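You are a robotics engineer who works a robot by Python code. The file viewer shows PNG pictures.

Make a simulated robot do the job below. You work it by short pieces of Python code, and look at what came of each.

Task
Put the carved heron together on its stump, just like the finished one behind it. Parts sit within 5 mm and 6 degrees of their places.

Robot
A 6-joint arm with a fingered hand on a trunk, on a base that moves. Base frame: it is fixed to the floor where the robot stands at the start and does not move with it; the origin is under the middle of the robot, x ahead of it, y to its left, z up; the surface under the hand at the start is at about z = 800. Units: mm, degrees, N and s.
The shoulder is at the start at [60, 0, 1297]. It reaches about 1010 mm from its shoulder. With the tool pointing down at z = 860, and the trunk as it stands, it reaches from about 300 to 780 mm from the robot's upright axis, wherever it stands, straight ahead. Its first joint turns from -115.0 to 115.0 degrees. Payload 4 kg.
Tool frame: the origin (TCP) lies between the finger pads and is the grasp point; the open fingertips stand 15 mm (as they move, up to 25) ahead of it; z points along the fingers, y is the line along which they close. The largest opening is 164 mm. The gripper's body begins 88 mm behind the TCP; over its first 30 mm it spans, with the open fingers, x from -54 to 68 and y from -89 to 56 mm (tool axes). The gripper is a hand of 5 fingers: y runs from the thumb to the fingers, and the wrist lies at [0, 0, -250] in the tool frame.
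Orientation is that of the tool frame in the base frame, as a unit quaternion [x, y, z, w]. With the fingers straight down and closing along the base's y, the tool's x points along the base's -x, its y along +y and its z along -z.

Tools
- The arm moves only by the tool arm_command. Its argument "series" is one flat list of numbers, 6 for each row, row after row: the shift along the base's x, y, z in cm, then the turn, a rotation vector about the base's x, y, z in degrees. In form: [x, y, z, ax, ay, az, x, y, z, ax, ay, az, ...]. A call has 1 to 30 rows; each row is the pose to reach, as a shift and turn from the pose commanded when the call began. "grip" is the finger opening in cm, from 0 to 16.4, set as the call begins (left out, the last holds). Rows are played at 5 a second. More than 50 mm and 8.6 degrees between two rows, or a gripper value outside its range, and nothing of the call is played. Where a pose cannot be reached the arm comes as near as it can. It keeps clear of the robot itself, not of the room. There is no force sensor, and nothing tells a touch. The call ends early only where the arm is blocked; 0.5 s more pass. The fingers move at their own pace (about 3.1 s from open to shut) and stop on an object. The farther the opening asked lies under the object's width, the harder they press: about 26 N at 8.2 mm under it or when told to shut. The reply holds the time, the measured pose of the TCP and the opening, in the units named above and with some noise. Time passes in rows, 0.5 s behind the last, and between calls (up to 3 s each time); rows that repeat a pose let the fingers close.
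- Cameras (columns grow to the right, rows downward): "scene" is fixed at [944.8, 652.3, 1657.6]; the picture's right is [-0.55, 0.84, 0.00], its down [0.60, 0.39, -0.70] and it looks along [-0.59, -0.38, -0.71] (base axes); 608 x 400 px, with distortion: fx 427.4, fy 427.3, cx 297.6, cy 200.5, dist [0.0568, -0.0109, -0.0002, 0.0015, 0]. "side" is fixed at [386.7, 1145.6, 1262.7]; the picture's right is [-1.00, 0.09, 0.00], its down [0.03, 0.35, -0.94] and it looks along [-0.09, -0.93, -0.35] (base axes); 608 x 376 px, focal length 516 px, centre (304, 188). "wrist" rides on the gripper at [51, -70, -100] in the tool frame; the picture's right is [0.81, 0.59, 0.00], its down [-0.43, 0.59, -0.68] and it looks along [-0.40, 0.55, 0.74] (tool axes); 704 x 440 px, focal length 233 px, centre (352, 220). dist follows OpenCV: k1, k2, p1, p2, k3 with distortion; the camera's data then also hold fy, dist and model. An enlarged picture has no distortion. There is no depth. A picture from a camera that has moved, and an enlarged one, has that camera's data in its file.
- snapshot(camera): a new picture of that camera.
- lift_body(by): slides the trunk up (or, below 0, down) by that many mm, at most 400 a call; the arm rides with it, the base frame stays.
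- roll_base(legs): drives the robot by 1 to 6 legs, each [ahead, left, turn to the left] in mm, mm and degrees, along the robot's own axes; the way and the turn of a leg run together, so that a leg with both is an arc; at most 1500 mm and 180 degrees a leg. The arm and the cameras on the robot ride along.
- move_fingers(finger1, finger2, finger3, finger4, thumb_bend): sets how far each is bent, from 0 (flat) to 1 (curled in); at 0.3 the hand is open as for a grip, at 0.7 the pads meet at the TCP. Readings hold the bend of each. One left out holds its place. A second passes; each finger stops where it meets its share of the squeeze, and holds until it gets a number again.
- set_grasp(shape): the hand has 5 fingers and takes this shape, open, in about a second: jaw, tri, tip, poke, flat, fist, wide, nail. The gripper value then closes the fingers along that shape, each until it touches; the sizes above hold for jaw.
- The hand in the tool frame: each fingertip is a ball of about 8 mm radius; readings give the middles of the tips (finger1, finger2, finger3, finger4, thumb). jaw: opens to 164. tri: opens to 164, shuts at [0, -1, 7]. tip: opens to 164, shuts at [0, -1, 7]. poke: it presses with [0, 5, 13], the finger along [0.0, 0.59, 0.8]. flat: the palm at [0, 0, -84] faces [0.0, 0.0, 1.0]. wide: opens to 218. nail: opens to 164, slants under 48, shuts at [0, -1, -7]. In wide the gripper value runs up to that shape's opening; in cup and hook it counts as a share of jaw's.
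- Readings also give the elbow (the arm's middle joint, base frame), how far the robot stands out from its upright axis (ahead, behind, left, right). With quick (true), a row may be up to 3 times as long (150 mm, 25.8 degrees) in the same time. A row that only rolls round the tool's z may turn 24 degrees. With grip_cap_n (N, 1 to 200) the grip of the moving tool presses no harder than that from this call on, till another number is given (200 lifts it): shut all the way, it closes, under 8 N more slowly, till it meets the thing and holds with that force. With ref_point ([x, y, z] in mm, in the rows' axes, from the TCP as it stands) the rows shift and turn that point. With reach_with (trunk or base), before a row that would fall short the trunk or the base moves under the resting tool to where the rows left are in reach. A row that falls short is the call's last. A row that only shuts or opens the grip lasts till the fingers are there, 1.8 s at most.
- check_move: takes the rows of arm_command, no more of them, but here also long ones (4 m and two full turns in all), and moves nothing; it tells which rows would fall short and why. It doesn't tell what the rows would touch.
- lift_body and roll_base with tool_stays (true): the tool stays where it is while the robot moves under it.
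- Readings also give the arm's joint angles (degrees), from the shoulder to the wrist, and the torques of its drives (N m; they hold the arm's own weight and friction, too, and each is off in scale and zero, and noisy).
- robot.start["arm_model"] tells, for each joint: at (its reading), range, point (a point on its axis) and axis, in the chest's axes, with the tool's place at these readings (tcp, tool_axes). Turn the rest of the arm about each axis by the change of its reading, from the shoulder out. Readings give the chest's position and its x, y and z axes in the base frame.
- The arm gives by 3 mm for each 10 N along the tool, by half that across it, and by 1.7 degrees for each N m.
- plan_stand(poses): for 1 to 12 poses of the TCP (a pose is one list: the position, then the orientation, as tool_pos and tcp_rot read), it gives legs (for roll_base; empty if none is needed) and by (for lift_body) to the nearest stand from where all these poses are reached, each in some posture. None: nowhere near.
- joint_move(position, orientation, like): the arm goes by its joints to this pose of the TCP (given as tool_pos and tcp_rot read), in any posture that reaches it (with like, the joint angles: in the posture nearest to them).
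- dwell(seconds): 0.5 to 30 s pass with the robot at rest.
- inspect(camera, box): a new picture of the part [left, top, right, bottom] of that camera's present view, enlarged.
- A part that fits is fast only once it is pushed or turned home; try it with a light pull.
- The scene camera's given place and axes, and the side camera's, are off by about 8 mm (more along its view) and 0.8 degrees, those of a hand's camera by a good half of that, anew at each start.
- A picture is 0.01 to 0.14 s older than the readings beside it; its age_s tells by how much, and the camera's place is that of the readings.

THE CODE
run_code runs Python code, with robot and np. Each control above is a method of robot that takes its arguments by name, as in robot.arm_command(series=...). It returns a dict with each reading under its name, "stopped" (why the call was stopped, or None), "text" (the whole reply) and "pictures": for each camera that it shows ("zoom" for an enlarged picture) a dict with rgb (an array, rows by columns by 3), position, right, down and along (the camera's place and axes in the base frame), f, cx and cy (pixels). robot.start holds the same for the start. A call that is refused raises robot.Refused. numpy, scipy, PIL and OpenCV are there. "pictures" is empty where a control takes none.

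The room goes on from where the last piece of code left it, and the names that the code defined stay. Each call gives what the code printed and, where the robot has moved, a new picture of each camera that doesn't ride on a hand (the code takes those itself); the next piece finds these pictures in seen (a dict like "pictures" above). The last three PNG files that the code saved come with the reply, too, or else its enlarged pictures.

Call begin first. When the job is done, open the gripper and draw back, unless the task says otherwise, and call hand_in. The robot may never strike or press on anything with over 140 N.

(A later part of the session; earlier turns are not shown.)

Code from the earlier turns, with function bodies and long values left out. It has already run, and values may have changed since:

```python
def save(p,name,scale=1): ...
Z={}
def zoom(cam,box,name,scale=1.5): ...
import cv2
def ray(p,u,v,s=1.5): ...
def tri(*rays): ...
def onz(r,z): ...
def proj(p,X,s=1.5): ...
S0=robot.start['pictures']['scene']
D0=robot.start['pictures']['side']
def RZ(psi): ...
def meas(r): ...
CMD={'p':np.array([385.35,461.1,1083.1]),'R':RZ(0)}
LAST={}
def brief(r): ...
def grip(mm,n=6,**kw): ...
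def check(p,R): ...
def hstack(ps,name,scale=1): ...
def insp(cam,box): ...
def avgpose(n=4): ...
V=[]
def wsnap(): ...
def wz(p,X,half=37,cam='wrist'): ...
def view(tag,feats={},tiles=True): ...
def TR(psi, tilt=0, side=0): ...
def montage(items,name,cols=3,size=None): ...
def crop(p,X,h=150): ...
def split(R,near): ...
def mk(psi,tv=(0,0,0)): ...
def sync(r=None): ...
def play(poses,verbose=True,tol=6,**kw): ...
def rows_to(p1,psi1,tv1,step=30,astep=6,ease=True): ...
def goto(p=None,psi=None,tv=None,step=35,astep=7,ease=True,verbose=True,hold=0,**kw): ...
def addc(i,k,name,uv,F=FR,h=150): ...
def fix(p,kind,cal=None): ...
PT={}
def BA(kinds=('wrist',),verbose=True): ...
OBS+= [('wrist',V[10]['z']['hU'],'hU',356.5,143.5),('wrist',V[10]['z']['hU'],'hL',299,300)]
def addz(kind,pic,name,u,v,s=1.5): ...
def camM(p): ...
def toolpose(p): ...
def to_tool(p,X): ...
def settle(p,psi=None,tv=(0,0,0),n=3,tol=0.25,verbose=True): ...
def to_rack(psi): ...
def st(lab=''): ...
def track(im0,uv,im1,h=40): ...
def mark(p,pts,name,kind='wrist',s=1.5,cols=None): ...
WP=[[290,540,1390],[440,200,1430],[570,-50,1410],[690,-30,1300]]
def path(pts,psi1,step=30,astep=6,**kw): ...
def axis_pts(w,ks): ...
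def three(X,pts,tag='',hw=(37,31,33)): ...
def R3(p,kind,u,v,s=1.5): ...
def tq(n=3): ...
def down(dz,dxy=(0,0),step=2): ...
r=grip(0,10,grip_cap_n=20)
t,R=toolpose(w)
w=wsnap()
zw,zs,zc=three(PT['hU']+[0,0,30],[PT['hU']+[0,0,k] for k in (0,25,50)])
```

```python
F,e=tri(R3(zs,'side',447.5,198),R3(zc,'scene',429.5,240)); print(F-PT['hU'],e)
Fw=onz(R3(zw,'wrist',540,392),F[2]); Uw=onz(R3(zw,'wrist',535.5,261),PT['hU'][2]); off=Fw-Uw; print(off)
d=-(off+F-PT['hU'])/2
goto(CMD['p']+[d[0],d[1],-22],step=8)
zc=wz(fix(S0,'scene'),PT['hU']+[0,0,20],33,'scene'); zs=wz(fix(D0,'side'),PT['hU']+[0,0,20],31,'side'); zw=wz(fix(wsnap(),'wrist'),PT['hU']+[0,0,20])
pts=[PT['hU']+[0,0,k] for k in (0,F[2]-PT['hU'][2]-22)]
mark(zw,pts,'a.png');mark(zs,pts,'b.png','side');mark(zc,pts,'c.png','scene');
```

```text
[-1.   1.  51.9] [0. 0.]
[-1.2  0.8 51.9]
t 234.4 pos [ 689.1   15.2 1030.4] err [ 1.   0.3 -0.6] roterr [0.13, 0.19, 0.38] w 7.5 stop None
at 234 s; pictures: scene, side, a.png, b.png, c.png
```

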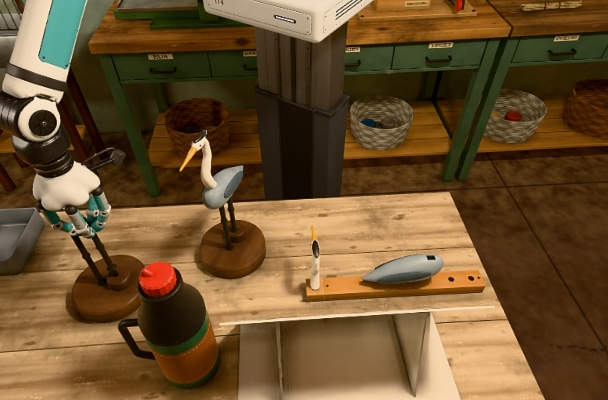

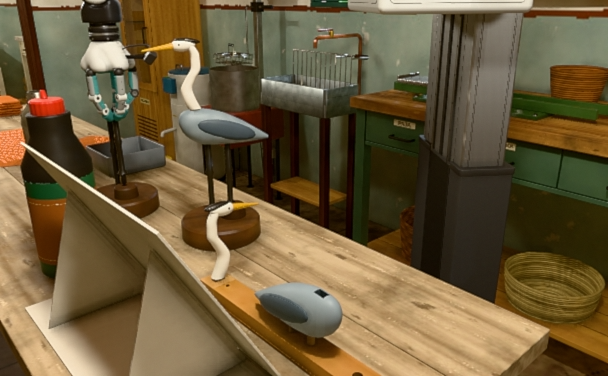

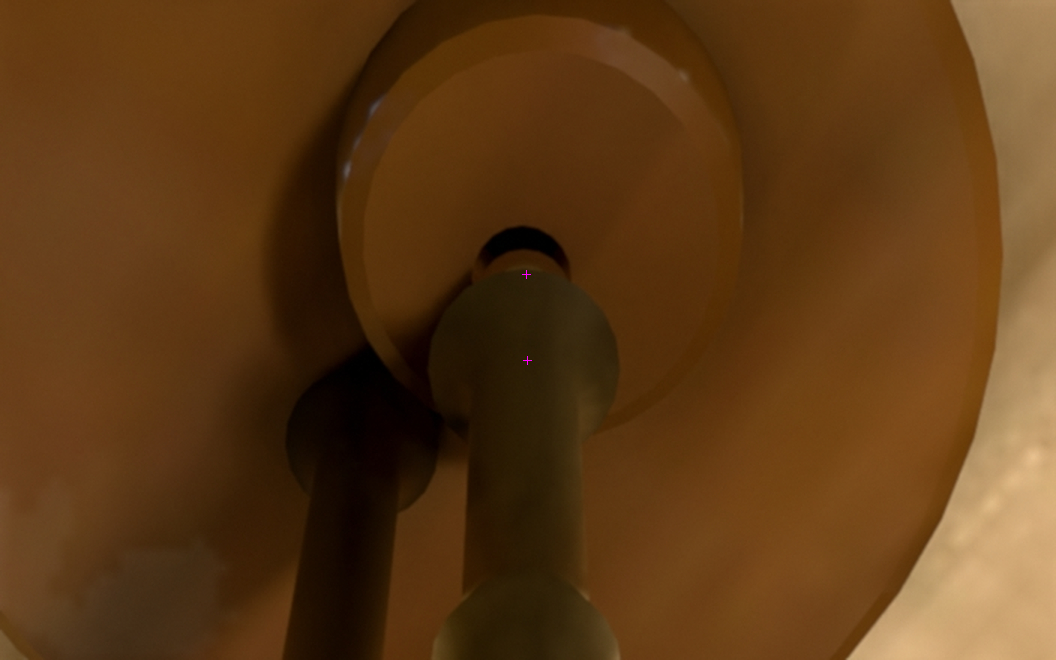

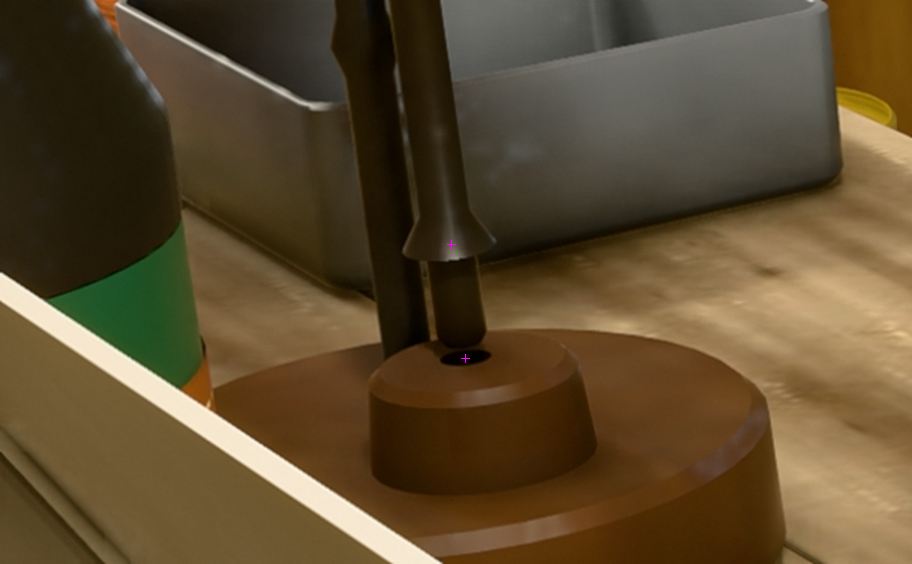

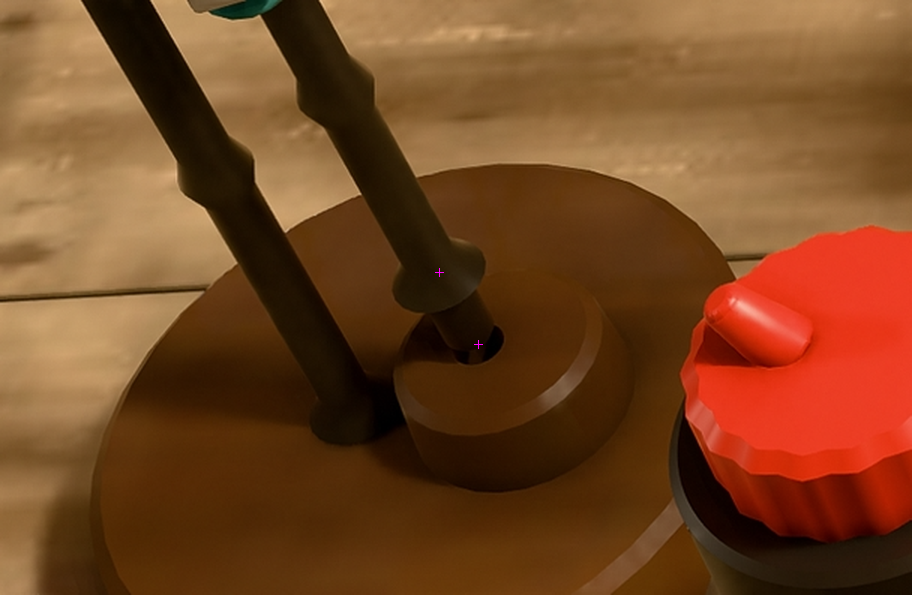

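```python
down(5,(-0.4,0.1)); r=down(5)
if (meas(r)[0]-CMD['p'])[2]<2.5: r=down(8)
w=insp('wrist',[232,90,472,300]); save(w,'a.png',1.5)
hstack([wz(fix(D0,'side'),[700,0,1000],45,'side'),wz(fix(S0,'scene'),[700,0,980],55,'scene')],'b.png',1.25)
```

```text
cmd z 1026.0 pos [ 686.9   14.4 1027.9] err [-0.8 -0.6  1.9] tq [-0.11, -28.15, -1.82, -9.35, 0.26, -0.09, -0.66] w 6.8 tipz [5.9, 5.8, 5.9, 6.1, 6.2]
cmd z 1021.0 pos [ 689.3   15.8 1021.5] err [1.6 0.8 0.5] tq [-0.27, -27.57, -1.35, -9.71, 0.18, -0.08, -0.42] w 6.7 tipz [5.9, 5.8, 5.9, 6.1, 6.2]
cmd z 1013.0 pos [ 689.3   14.7 1012.9] err [ 1.6 -0.3 -0.1] tq [-0.44, -28.13, -2.13, -8.87, 0.2, -0.23, -0.5] w 6.6 tipz [5.9, 5.8, 5.9, 6.1, 6.2]
at 238 s; pictures: scene, side, a.png, b.png
```

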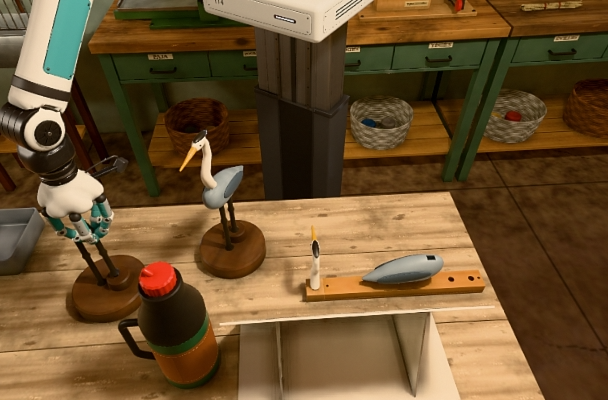

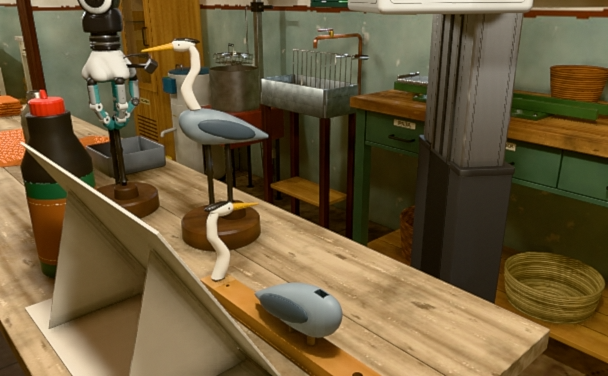

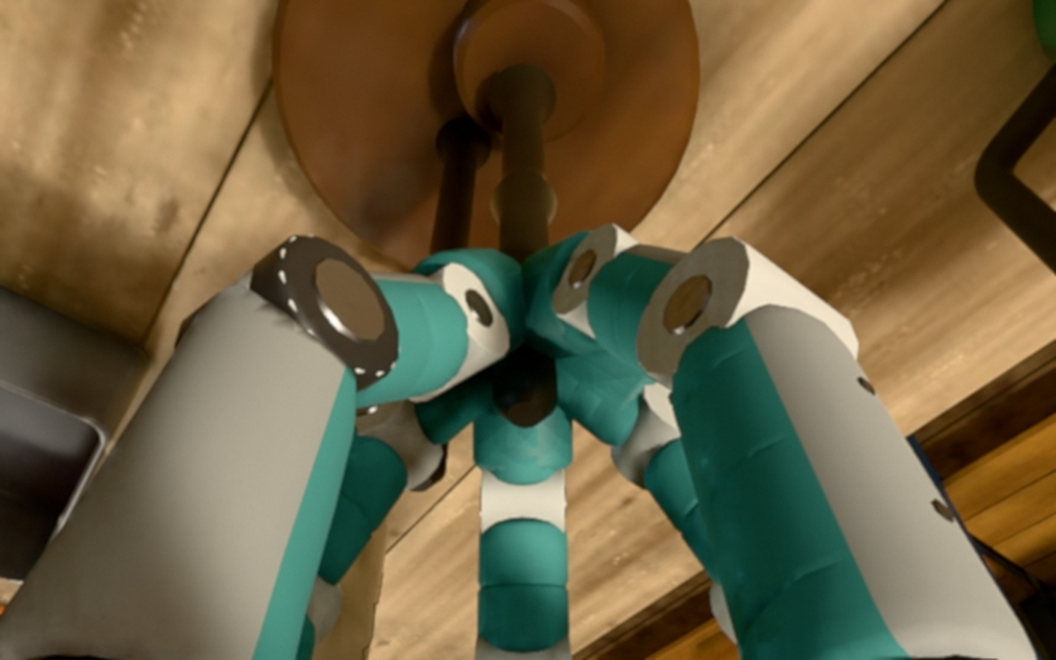

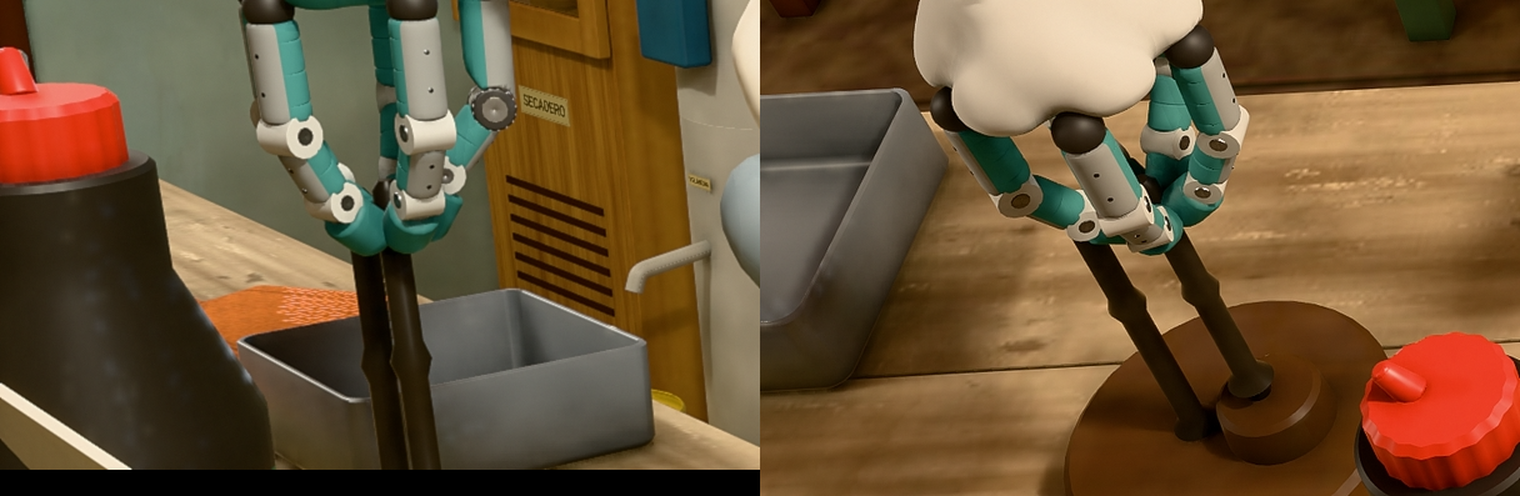

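```python
down(5,(-0.3,0.5)); down(4); down(3); down(2)
zc=wz(fix(S0,'scene'),PT['hU']+[0,0,20],33,'scene'); zs=wz(fix(D0,'side'),PT['hU']+[0,0,20],31,'side'); hstack([zc,zs],'a.png',1.25)
```

```text
cmd z 1008.0 pos [ 688.4   14.5 1009.4] err [ 1.  -1.   1.4] tq [-0.05, -27.35, -2.8, -9.64, 0.25, -0.1, -0.49] w 6.6 tipz [5.9, 5.8, 5.9, 6.1, 6.2]
cmd z 1004.0 pos [ 689.    15.1 1004.2] err [ 1.6 -0.4  0.2] tq [-0.86, -28.75, -1.78, -9.2, 0.17, -0.24, -0.59] w 6.6 tipz [5.9, 5.8, 5.9, 6.1, 6.2]
cmd z 1001.0 pos [ 688.8   15.7 1003.4] err [1.4 0.2 2.4] tq [-0.43, -24.51, -2.12, -7.57, 0.32, -0.21, -0.6] w 6.6 tipz [5.9, 5.8, 5.9, 6.1, 6.2]
cmd z 999.0 pos [ 689.    15.6 1003.2] err [1.6 0.1 4.2] tq [0.06, -21.17, -1.86, -6.04, 0.29, -0.33, -0.68] w 7.2 tipz [5.9, 5.8, 5.9, 6.1, 6.2]
at 242 s; pictures: scene, side, a.png
```

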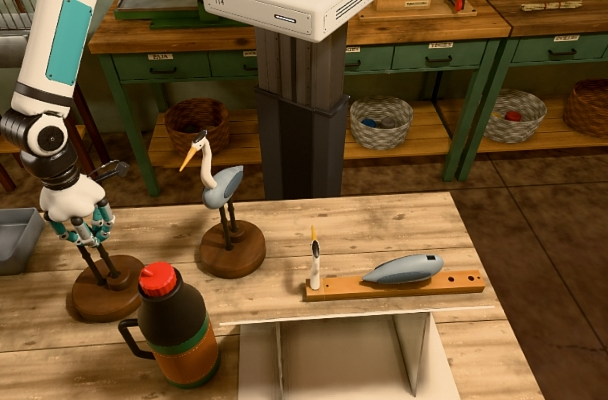

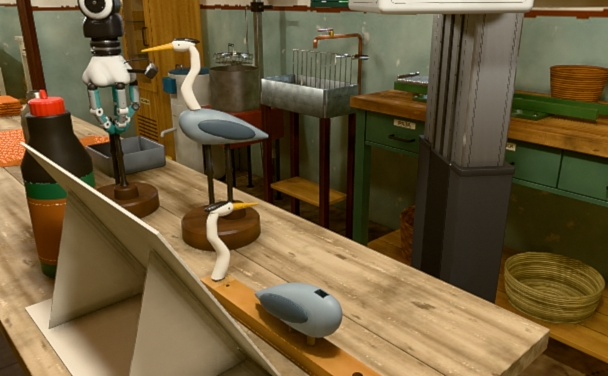

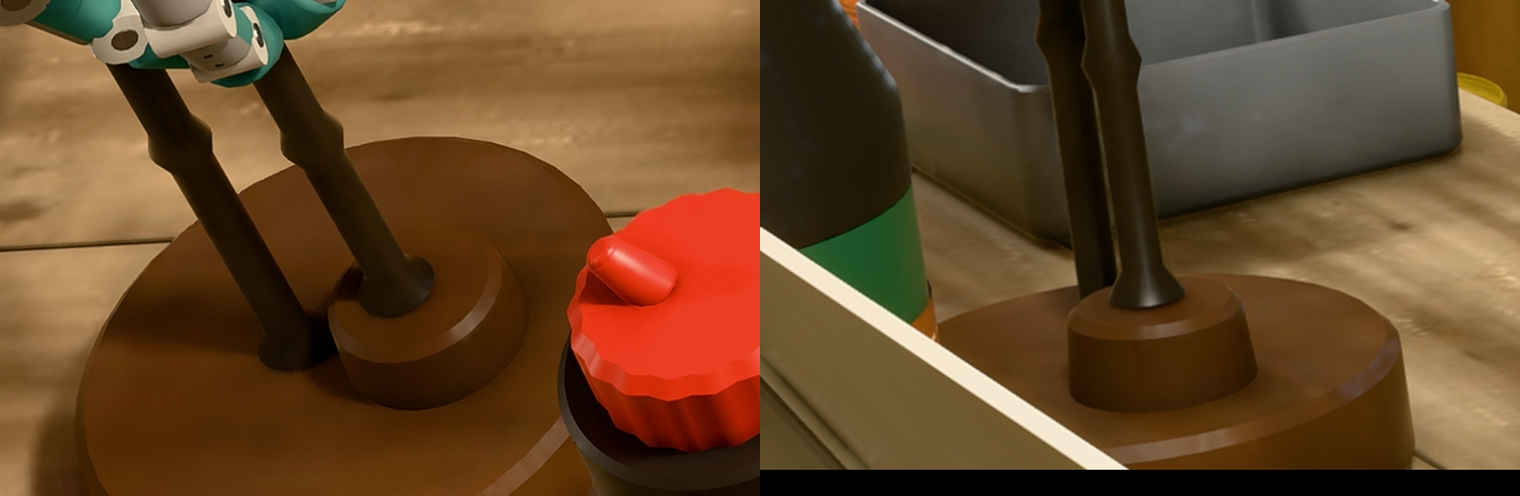

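```python
down(-3.5)
r=grip(26,8)
goto(CMD['p']+[0,0,45],step=8)
FT={'tL':PT['hL']+[0,0,175.8],'tU':PT['hU']+[0,0,151.1]}; FT['mid']=(FT['tL']+FT['tU'])/2
n0=len(V)
for p,psi in [([700,0,1130],-20),([700,0,1130],-110),([700,0,1130],-200)]:
    goto(p,psi); view('t',{'mid':FT['mid']},tiles=False)
hstack([mark(V[i]['z']['mid'],[FT['tL'],FT['tU']],None,s=1) for i in (n0,n0+1)],'a.png'); hstack([mark(V[n0+2]['z']['mid'],[FT['tL'],FT['tU']],None,s=1)],'b.png')
Z['s_tops']=wz(fix(S0,'scene'),FT['mid'],33,'scene'); Z['d_tops']=wz(fix(D0,'side'),FT['mid'],31,'side')
hstack([mark(Z['s_tops'],[FT['tL'],FT['tU']],None,'scene',1),mark(Z['d_tops'],[FT['tL'],FT['tU']],None,'side',1)],'c.png'); print(n0)
```

```text
cmd z 1002.5 pos [ 688.4   15.2 1003.3] err [ 1.  -0.3  0.8] tq [0.0, -28.27, -1.68, -8.5, 0.2, -0.3, -0.51] w 7.1 tipz [5.9, 5.8, 5.9, 6.1, 6.2]
t 245.2 pos [ 688.4   15.2 1003.2] err [ 1.  -0.3  0.7] roterr [0.13, 0.19, 0.38] w 26.3 stop None
t 247.3 pos [ 689.    14.6 1047.5] err [ 1.6 -0.9  0. ] roterr [0.13, 0.19, 0.38] w 26.3 stop None
t 250.0 pos [ 702.5    1.4 1130. ] err [2.5 1.4 0. ] roterr [-0.07, 0.25, 0.3] w 26.3 stop None
t 254.7 pos [ 701.7   -0.9 1130.5] err [ 1.7 -0.9  0.5] roterr [0.25, 0.04, 0.05] w 26.3 stop None
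t 259.7 pos [ 701.3   -0.7 1130.8] err [ 1.3 -0.7  0.8] roterr [-0.11, 0.02, -0.04] w 26.3 stop None
15
at 260 s; pictures: scene, side, a.png, b.png, c.png
```

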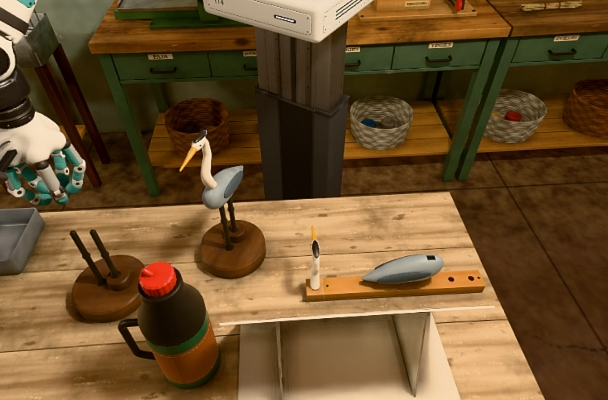

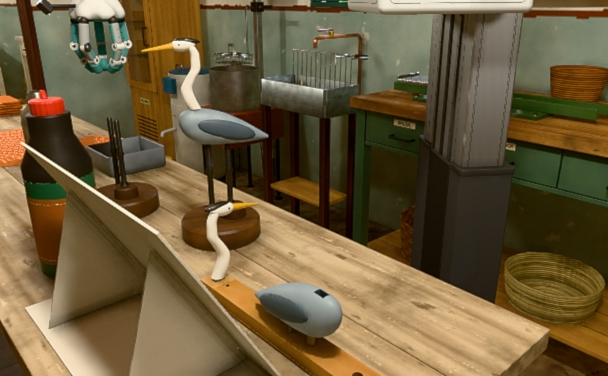

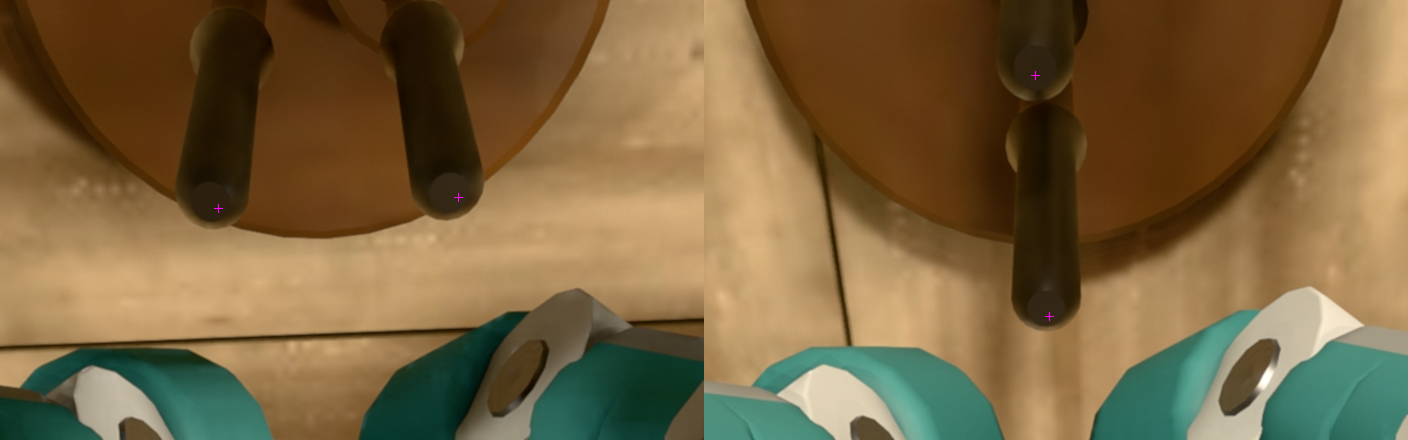

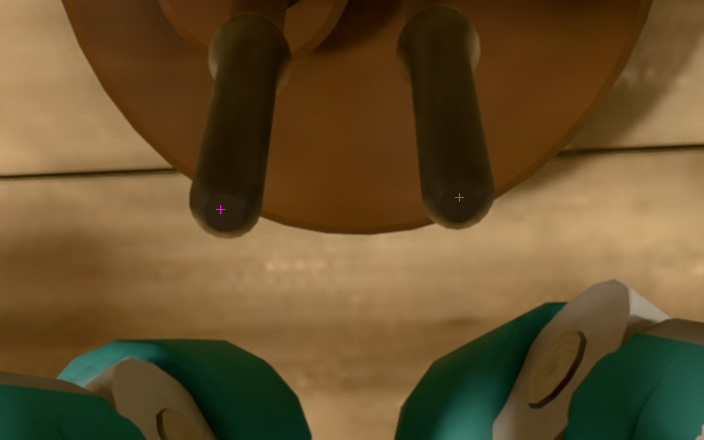

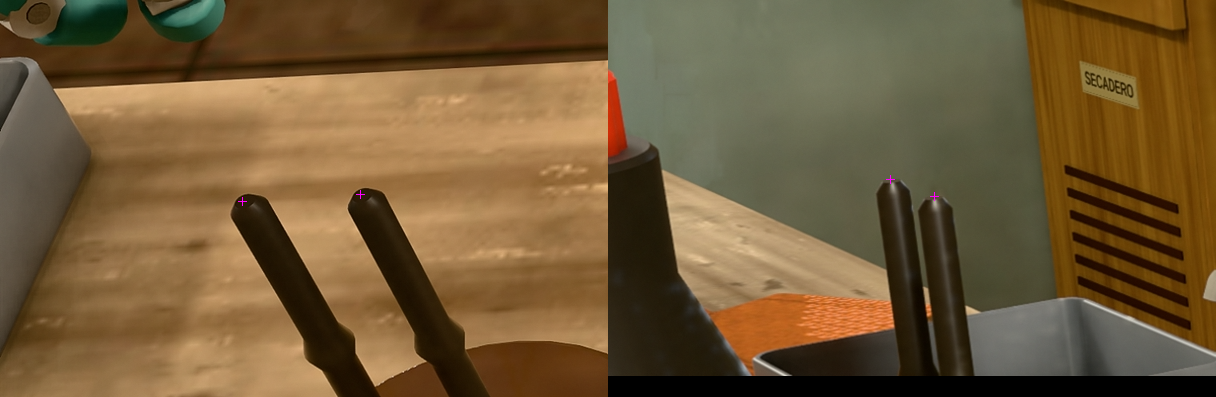

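```python
def add1(kind,p,name,u,v): OBS.append((kind,p,name,u+.5,v+.5))
for i,n,u,v in [(15,'tL',212,202),(15,'tU',448,193),(16,'tU',331,66),(16,'tL',342,309),(17,'tU',226,213),(17,'tL',458,203)]: add1('wrist',V[i]['z']['mid'],n,u,v)
add1('scene',Z['s_tops'],'tL',246.5,200.5);add1('scene',Z['s_tops'],'tU',365.5,194);add1('side',Z['d_tops'],'tL',285,181);add1('side',Z['d_tops'],'tU',327,198)
BA(('wrist','scene','side'))
goto([700,-10,1230],-100,verbose=False)
path(WP[::-1][:3]+[[340,540,1330],[340,560,1150]],-20)
def rect(p,kind,O,ex,ey,xr,yr,k=4,grid=10):
    q=fix(p,kind); xs=np.arange(xr[0],xr[1],1/k); ys=np.arange(yr[1],yr[0],-1/k)
    Xg,Yg=np.meshgrid(xs,ys); P=np.array(O)+Xg[...,None]*ex+Yg[...,None]*ey-q['position']
    zz=P@q['along']; U=(P@q['right'])/zz*q['f']+q['cx']-.5; Vv=(P@q['down'])/zz*q['f']+q['cy']-.5
    im=cv2.remap(p['rgb'],U.astype(np.float32),Vv.astype(np.float32),cv2.INTER_CUBIC)
    if grid:
        ov=im.copy()
        for x in range(int(np.ceil(xr[0]/grid))*grid,xr[1],grid):
            c=int((x-xr[0])*k); cv2.line(ov,(c,0),(c,im.shape[0]),(255,0,255) if x==0 else (0,255,255),1)
            if x%(2*grid)==0: cv2.putText(im,str(x),(c+1,12),0,0.4,(255,255,255),1);cv2.putText(ov,str(x),(c+1,12),0,0.4,(255,255,255),1)
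        for y in range(int(np.ceil(yr[0]/grid))*grid,yr[1],grid):
            c=int((yr[1]-y)*k); cv2.line(ov,(0,c),(im.shape[1],c),(255,0,255) if y==0 else (0,255,255),1)
            cv2.putText(im,str(y),(1,c-1),0,0.4,(255,255,255),1);cv2.putText(ov,str(y),(1,c-1),0,0.4,(255,255,255),1)
        im=cv2.addWeighted(im,0.7,ov,0.3,0)
    return im
K=np.mean([PT['k'+n] for n in ('FL','FR','BL','BR')],0); print(K)
eu=PT['sB']-PT['sA']; eu[2]=0; eu/=np.linalg.norm(eu); ez=np.array([0,0,1.]); el=np.cross(ez,eu); print(eu.round(4).tolist())
for n in ('kFL','kFR','kBL','kBR','sA','sB','stop','ltop'): print(n,np.array([(PT[n]-K)@eu,(PT[n]-K)@el,PT[n][2]]))
goto([320,520,1050],-20); d=view('b',{},tiles=False); zb=wz(fix(d['full'],'wrist'),K-eu*55-[0,0,40],62); save(zb,'a.png',1.5)
O=K*[1,1,0]
save(rect(zb,'wrist',O+[0,0,885],eu,el,(-170,50),(-50,50),5),'b.png')
Z['d_body']=insp('side',[240,270,360,360])
save(rect(Z['d_body'],'side',O+[0,0,800],eu,ez,(-170,50),(20,130),5),'c.png')
```

```text
wrist [0.12, 4.08, -4.04, -0.01, 0.46, 0.13] +- [0.2, 0.53, 0.46, 0.07, 0.04, 0.05]
scene [16.35, -2.88, 4.28, 0.34, -0.24, 0.67] +- [2.35, 2.08, 0.6, 0.13, 0.12, 0.03]
side [-0.92, -0.45, -2.97, 0.08, 0.11, 0.18] +- [1.54, 1.41, 2.45, 0.08, 0.11, 0.1]
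hL [711.3 -14.2 841.6] +- [0.16, 0.17, 0.7] res [1.5, 0.6, 0.32, 0.51, 0.4, 0.35]
hU [688.5  16.1 866.2] +- [0.16, 0.18, 0.67] res [1.59, 0.59, 0.02, 0.45, 0.12, 0.14]
kBL [313.2 580.5 916.1] +- [0.14, 0.12, 0.71] res [0.28, 0.25, 0.71, 0.75, 0.95, 0.6, 0.62, 0.68, 0.23, 1.06]
kBR [322.6 587.4 916.7] +- [0.13, 0.12, 0.68] res [0.39, 0.21, 0.59, 0.65, 0.3, 0.88, 0.7, 0.41, 0.61]
kFL [302.9 594.7 915.3] +- [0.14, 0.13, 0.7] res [0.56, 0.44, 0.86, 0.89, 0.59, 0.7, 0.48, 0.47, 0.56, 0.88]
kFR [312.2 601.6 915.4] +- [0.13, 0.12, 0.69] res [0.57, 0.36, 0.82, 0.62, 0.55, 0.51, 0.57, 0.41, 0.15, 0.27]
ltop [ 248.3  678.1 1006.7] +- [0.16, 0.17, 0.7] res [1.14, 1.1, 0.13, 0.21, 0.29, 0.19, 0.22]
mbeak [ 582.5  193.3 1176.3] +- [0.62, 0.98, 0.96] res [0.15, 0.14]
rbeak [388.2 341.9 939.9] +- [0.31, 0.49, 0.78] res [0.26, 0.25]
sA [442.2 417.1 830.6] +- [0.22, 0.29, 0.81] res [0.45, 0.25, 0.58, 0.44, 0.05, 0.51]
sB [238.6 691.9 831.3] +- [0.24, 0.23, 0.88] res [0.24, 0.14, 0.39]
stop [274.9 642.2 982.1] +- [0.14, 0.14, 0.68] res [0.69, 1.16, 0.23, 0.77, 0.35, 0.38, 0.26, 1.86, 0.5, 0.41]
tL [ 710.6  -14.6 1016.2] +- [0.21, 0.24, 0.71] res [0.97, 0.85, 0.65, 0.11, 0.07]
tU [ 688.3   15.7 1016.1] +- [0.25, 0.32, 0.71] res [1.24, 1.32, 0.93, 0.69, 0.17]
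rms mm 0.45939363604787375
t 273.9 pos [ 339.3  560.8 1151. ] err [-0.7  0.8  1. ] roterr [0.04, 0.23, -0.15] w 26.3 stop None
[312.7 591.1 915.9]
[-0.5953, 0.8035, 0.0]
kFL [  8.8   5.7 915.3]
kFR [  8.8  -5.9 915.4]
kBL [ -8.8   5.9 916.1]
kBR [ -8.8  -5.7 916.7]
sA [-216.8   -0.5  830.6]
sB [125.2  -0.5 831.3]
stop [ 63.7  -0.1 982.1]
ltop [ 108.3   -0.  1006.7]
t 275.4 pos [ 320.5  519.2 1051. ] err [ 0.5 -0.8  1. ] roterr [0.13, 0.09, -0.15] w 26.3 stop None
at 276 s; pictures: scene, side, a.png, b.png, c.png
```

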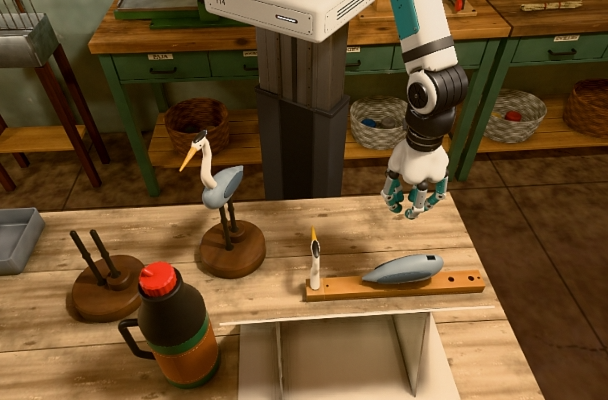

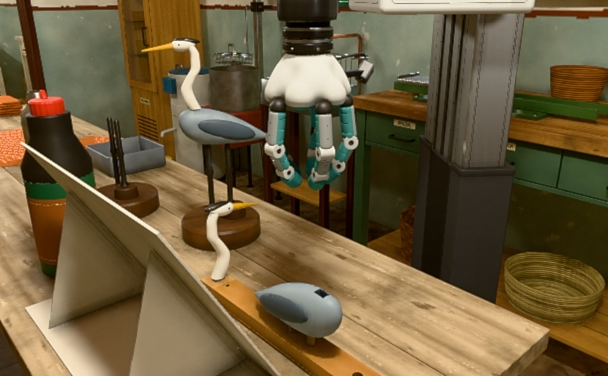

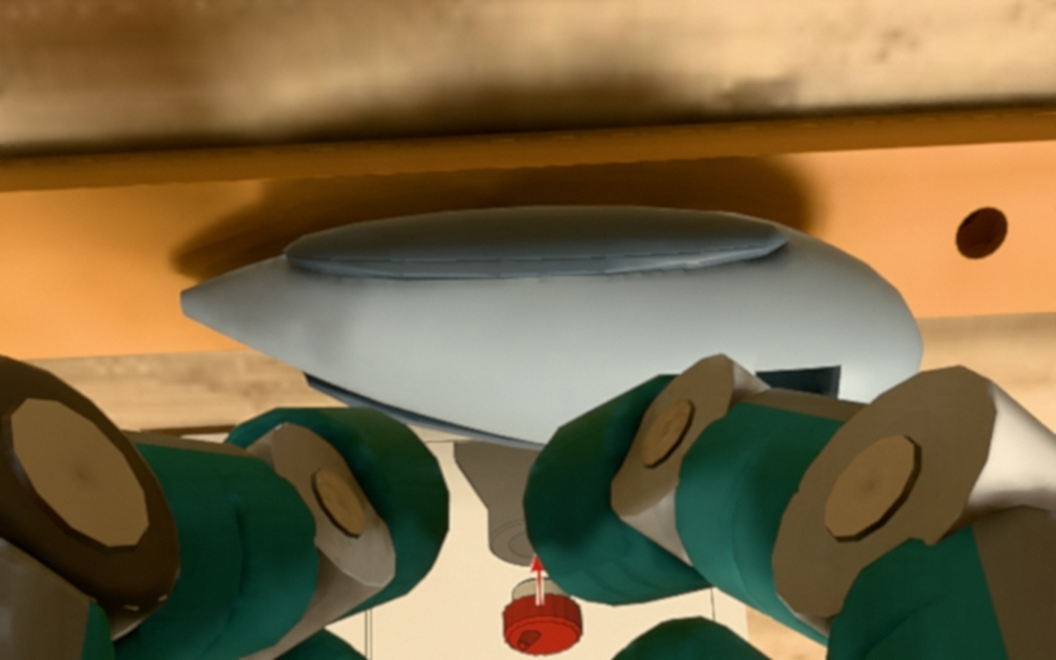

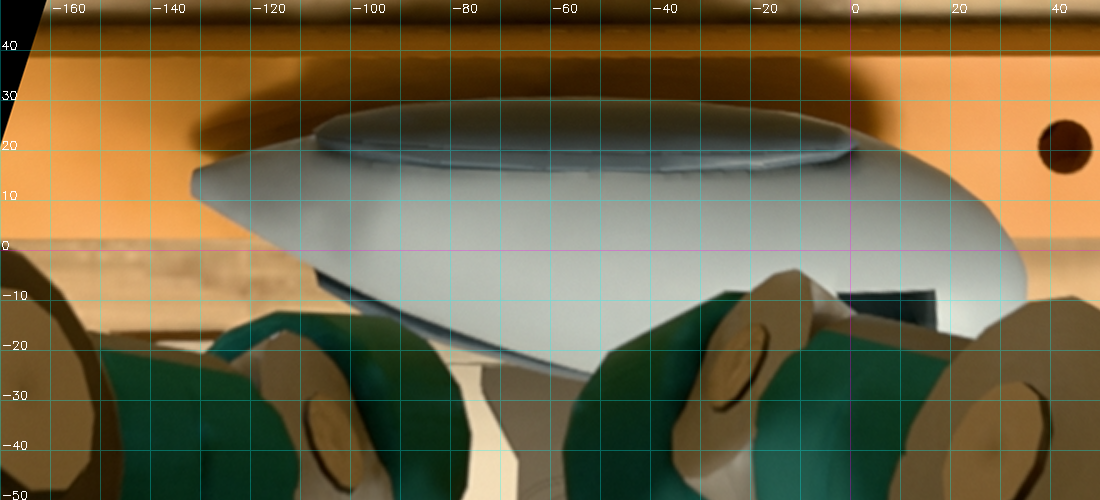

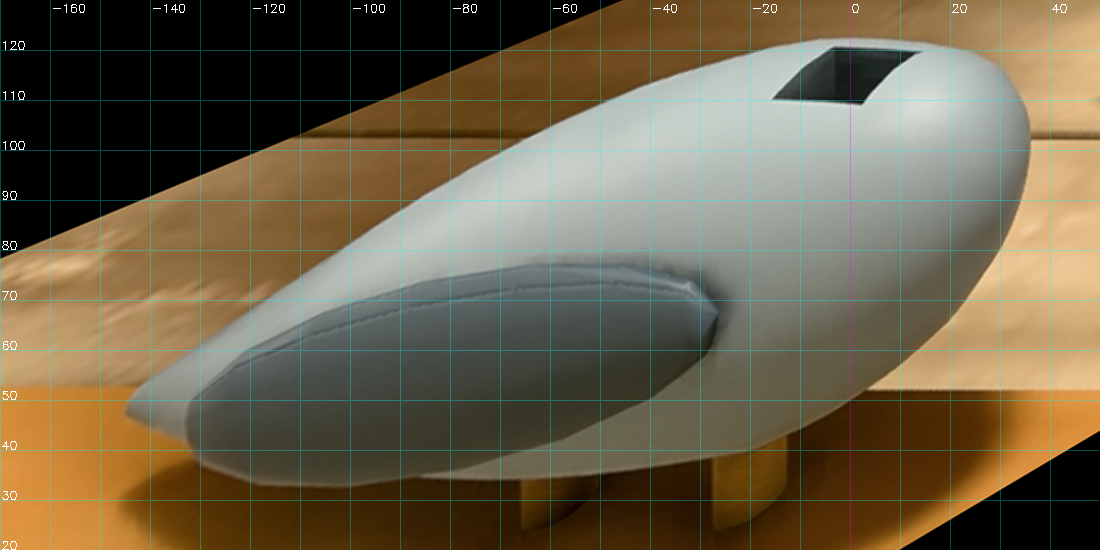

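```python
psi,tv=split(TR(-17.5,18),-17.5)
C=K-eu*40; goto([C[0]+0.8*50,C[1]+0.6*50,1080],psi,tv); d=view('b',{},tiles=False); print(fix(d['full'],'wrist')['position'],C)
zb=wz(fix(d['full'],'wrist'),K-eu*55-[0,0,40],62); Z['w_bodytop']=zb
save(rect(zb,'wrist',O+[0,0,882],eu,el,(-170,50),(-50,50),5),'a.png')
# model plane
mt,e=tri(R3(Z['s_model'],'scene',518,166),R3(Z['d_m1'],'side',683,499)); print('mtail',mt,e)
mh=PT['mbeak']-mt; mh[2]=0; mh/=np.linalg.norm(mh); print(np.degrees(np.arctan2(mh[1],mh[0])))
mL=onz(R3(Z['s_model'],'scene',470,460),842); print(mL,(mL-mt)@np.cross(ez,mh))
Z['d_mall']=insp('side',[130,30,290,160]); Om=mt*[1,1,0]+mh*((mL-mt)@mh)
save(rect(Z['d_mall'],'side',Om+[0,0,1000],mh,ez,(-140,120),(-40,210),4),'b.png')
```

```text
t 277.4 pos [ 377.3  587.5 1080.2] err [ 0.8 -1.4  0.2] roterr [0.56, 0.09, -0.28] w 26.3 stop None
[ 338.1  557.1 1206.1] [336.5 558.9 915.9]
mtail [ 364.1  133.4 1001.3] [0.4 0.4]
15.354501868251326
[482.6 164.6 842. ] -1.2268549454258448
at 278 s; pictures: scene, side, a.png, b.png
```

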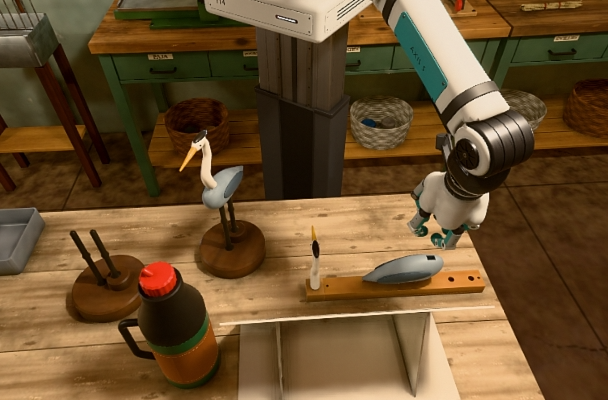

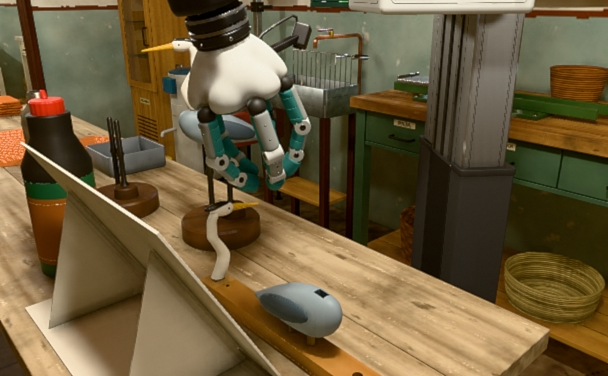

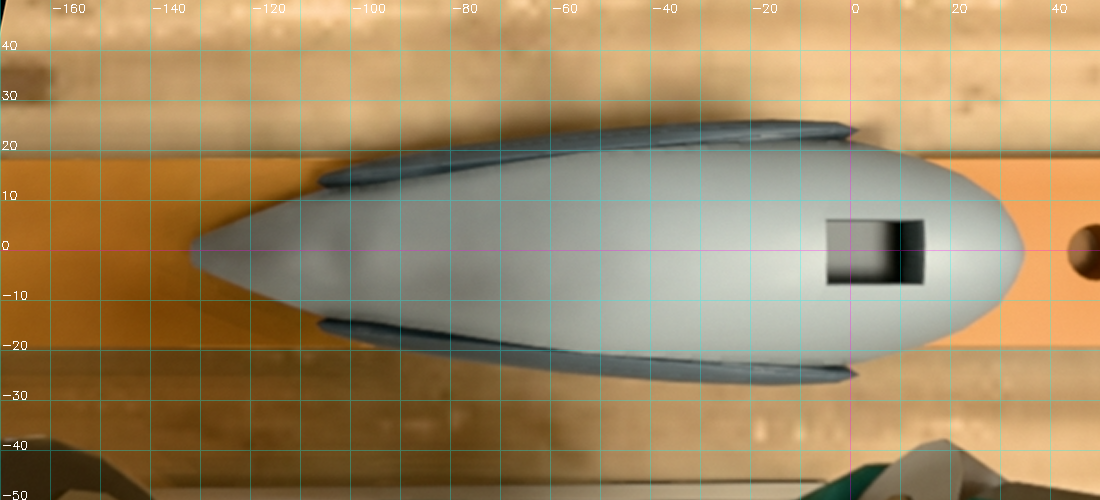

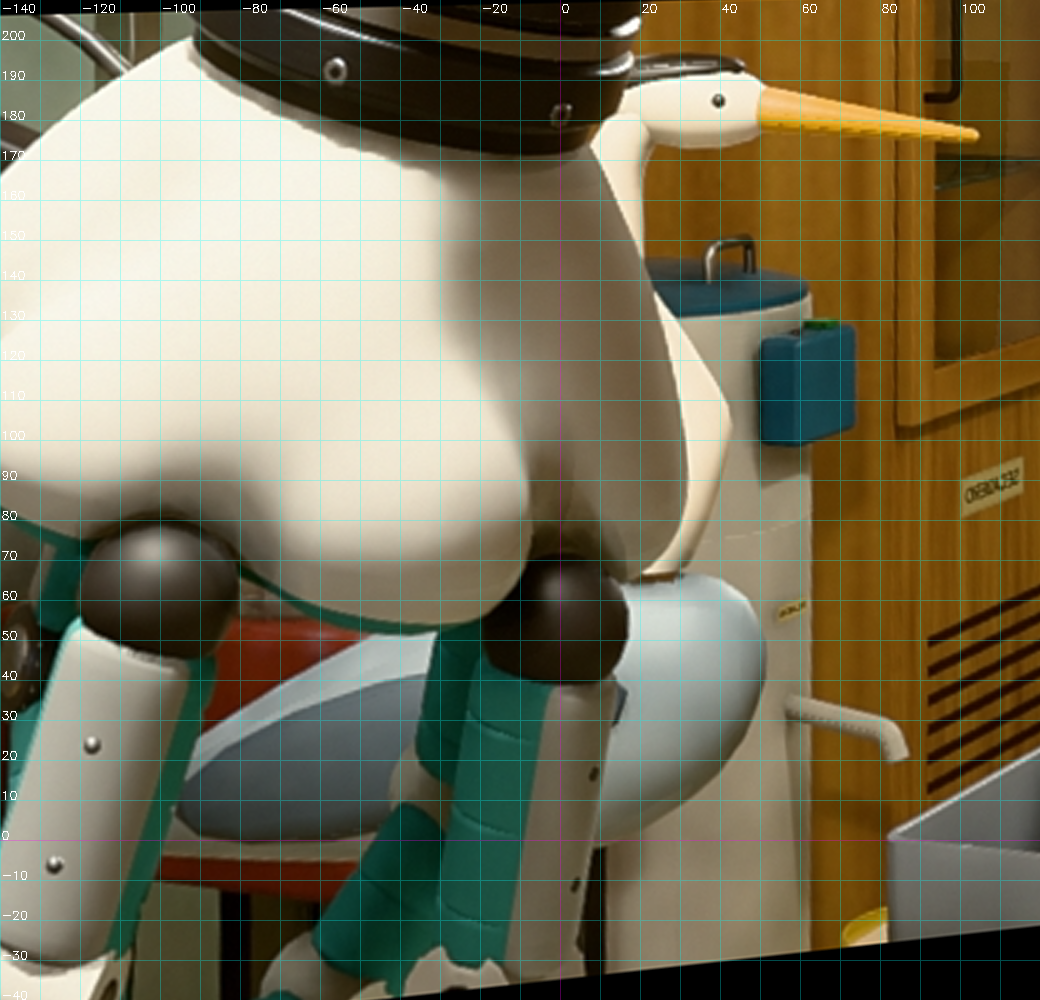

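```python
save(rect(Z['d_m1'],'side',Om+[0,0,1000],mh,ez,(-140,120),(-20,210),4),'a.png')
save(rect(Z['d_m2'],'side',Om+[0,0,1000],mh,ez,(-140,120),(-200,20),4),'b.png')
goto([340,550,1100],-17.5,(0,0,0))
```

```text
t 279.2 pos [ 341.4  550.7 1101.5] err [1.4 0.7 1.5] roterr [0.36, 0.06, -0.22] w 26.3 stop None
at 279 s; pictures: scene, side, a.png, b.png
```

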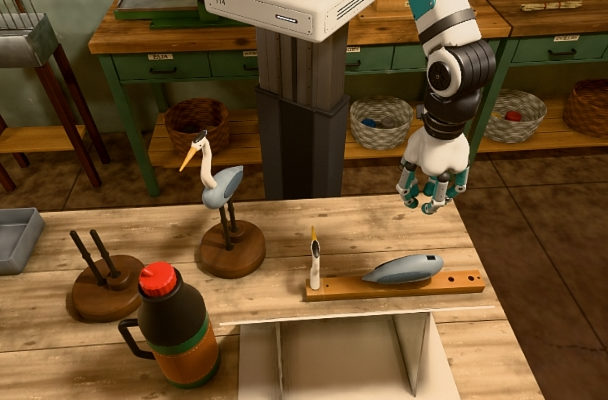

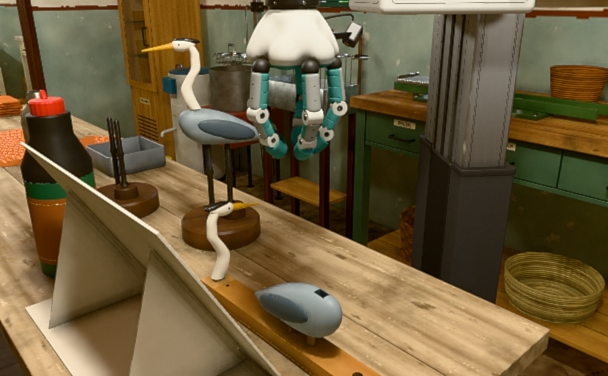

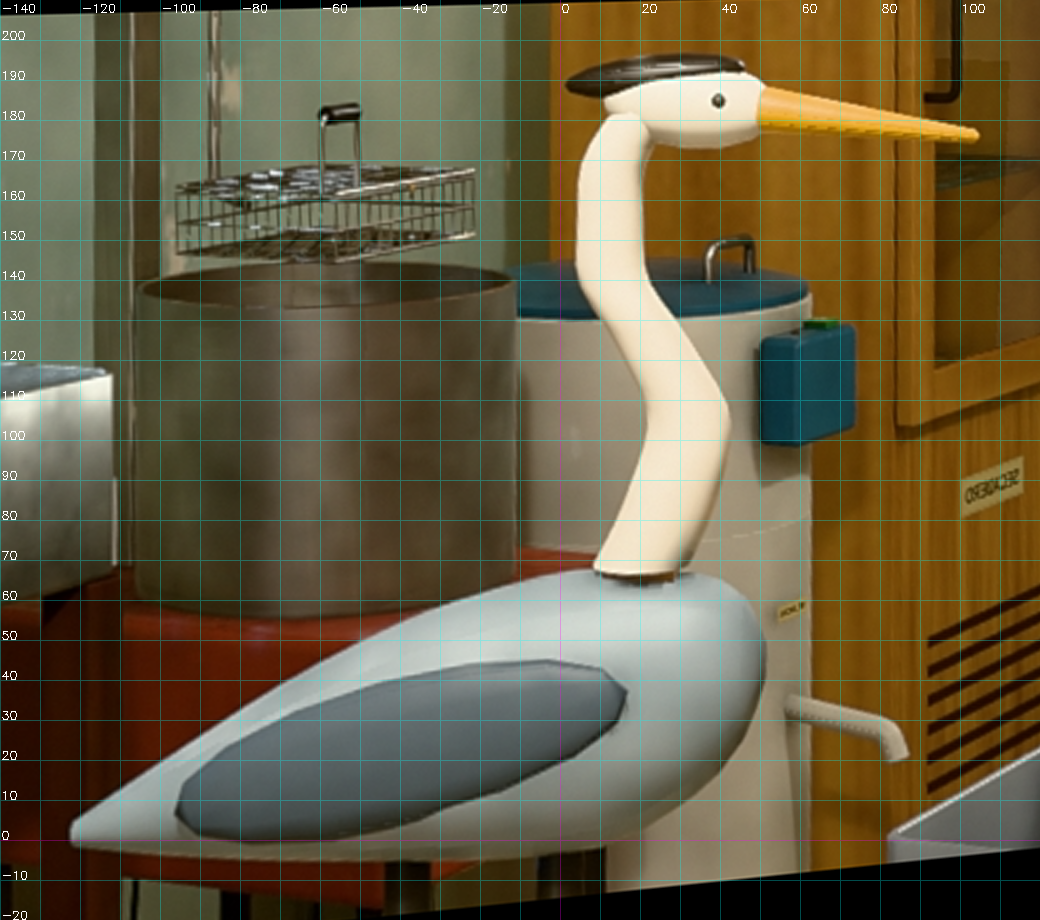

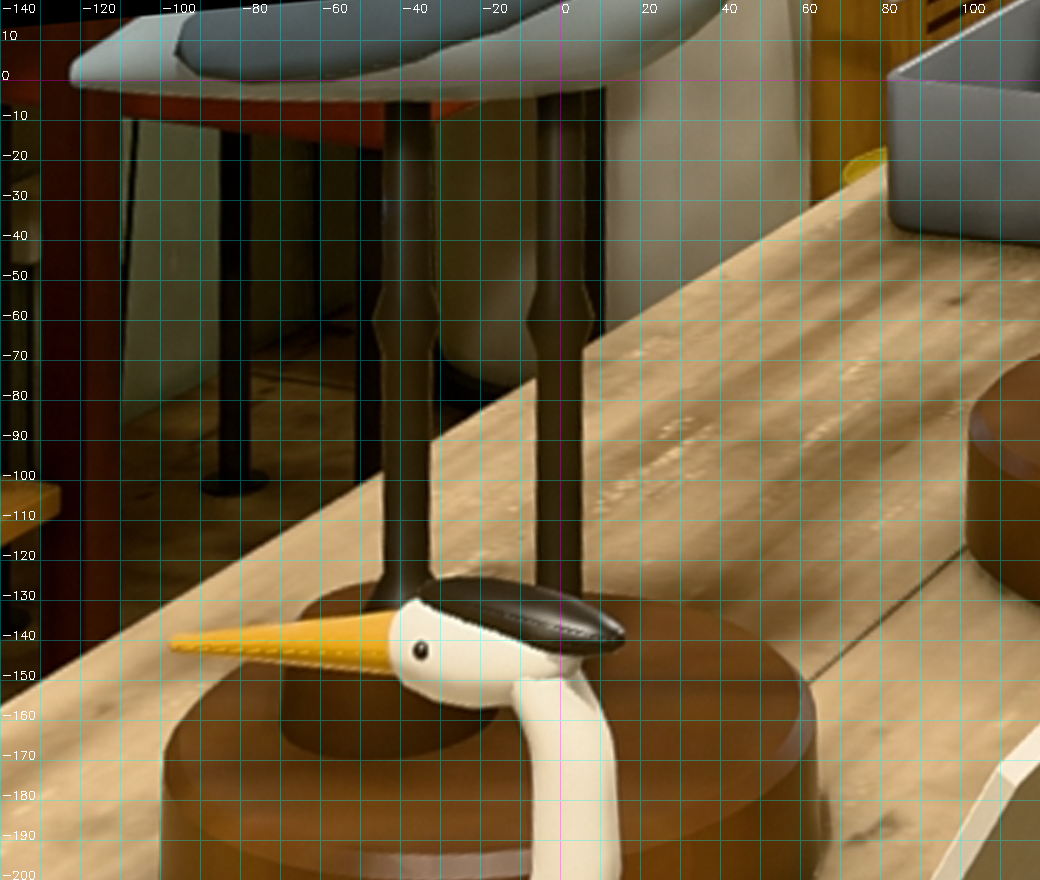

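```python
r=robot.set_grasp(shape='tri')
GB=O-eu*36-el*3.4+np.array([-0.8,-0.5,0]); print(GB)
goto(GB+[0,0,1020],-53.5,grip=9.0,hold=4)
goto(GB+[0,0,940],step=15)
goto(GB+[0,0,884],step=8)
print(LAST['r']['fingertips'])
w=wsnap(); save(w,'a.png',1.5)
hstack([insp('side',[220,220,400,376]),insp('scene',[330,200,480,320])],'b.png',1.25)
```

```text
[336.1 563.7   0. ]
t 282.7 pos [ 337.   564.6 1020.1] err [0.9 0.9 0.1] roterr [-0.1, 0.31, 0.27] w 90.1 stop None
t 284.9 pos [336.9 563.8 940.3] err [0.8 0.1 0.3] roterr [-0.1, 0.31, 0.27] w 90.1 stop None
t 287.6 pos [337.2 563.5 885.5] err [ 1.1 -0.2  1.5] roterr [-0.1, 0.31, 0.27] w 90.1 stop None
[[109.5, -35.8, -8.0], [31.0, 43.3, 6.3], [-30.8, 41.9, 6.2], [-111.7, -36.1, -9.8], [0.6, -53.0, 6.4]]
at 288 s; pictures: scene, side, a.png, b.png
```

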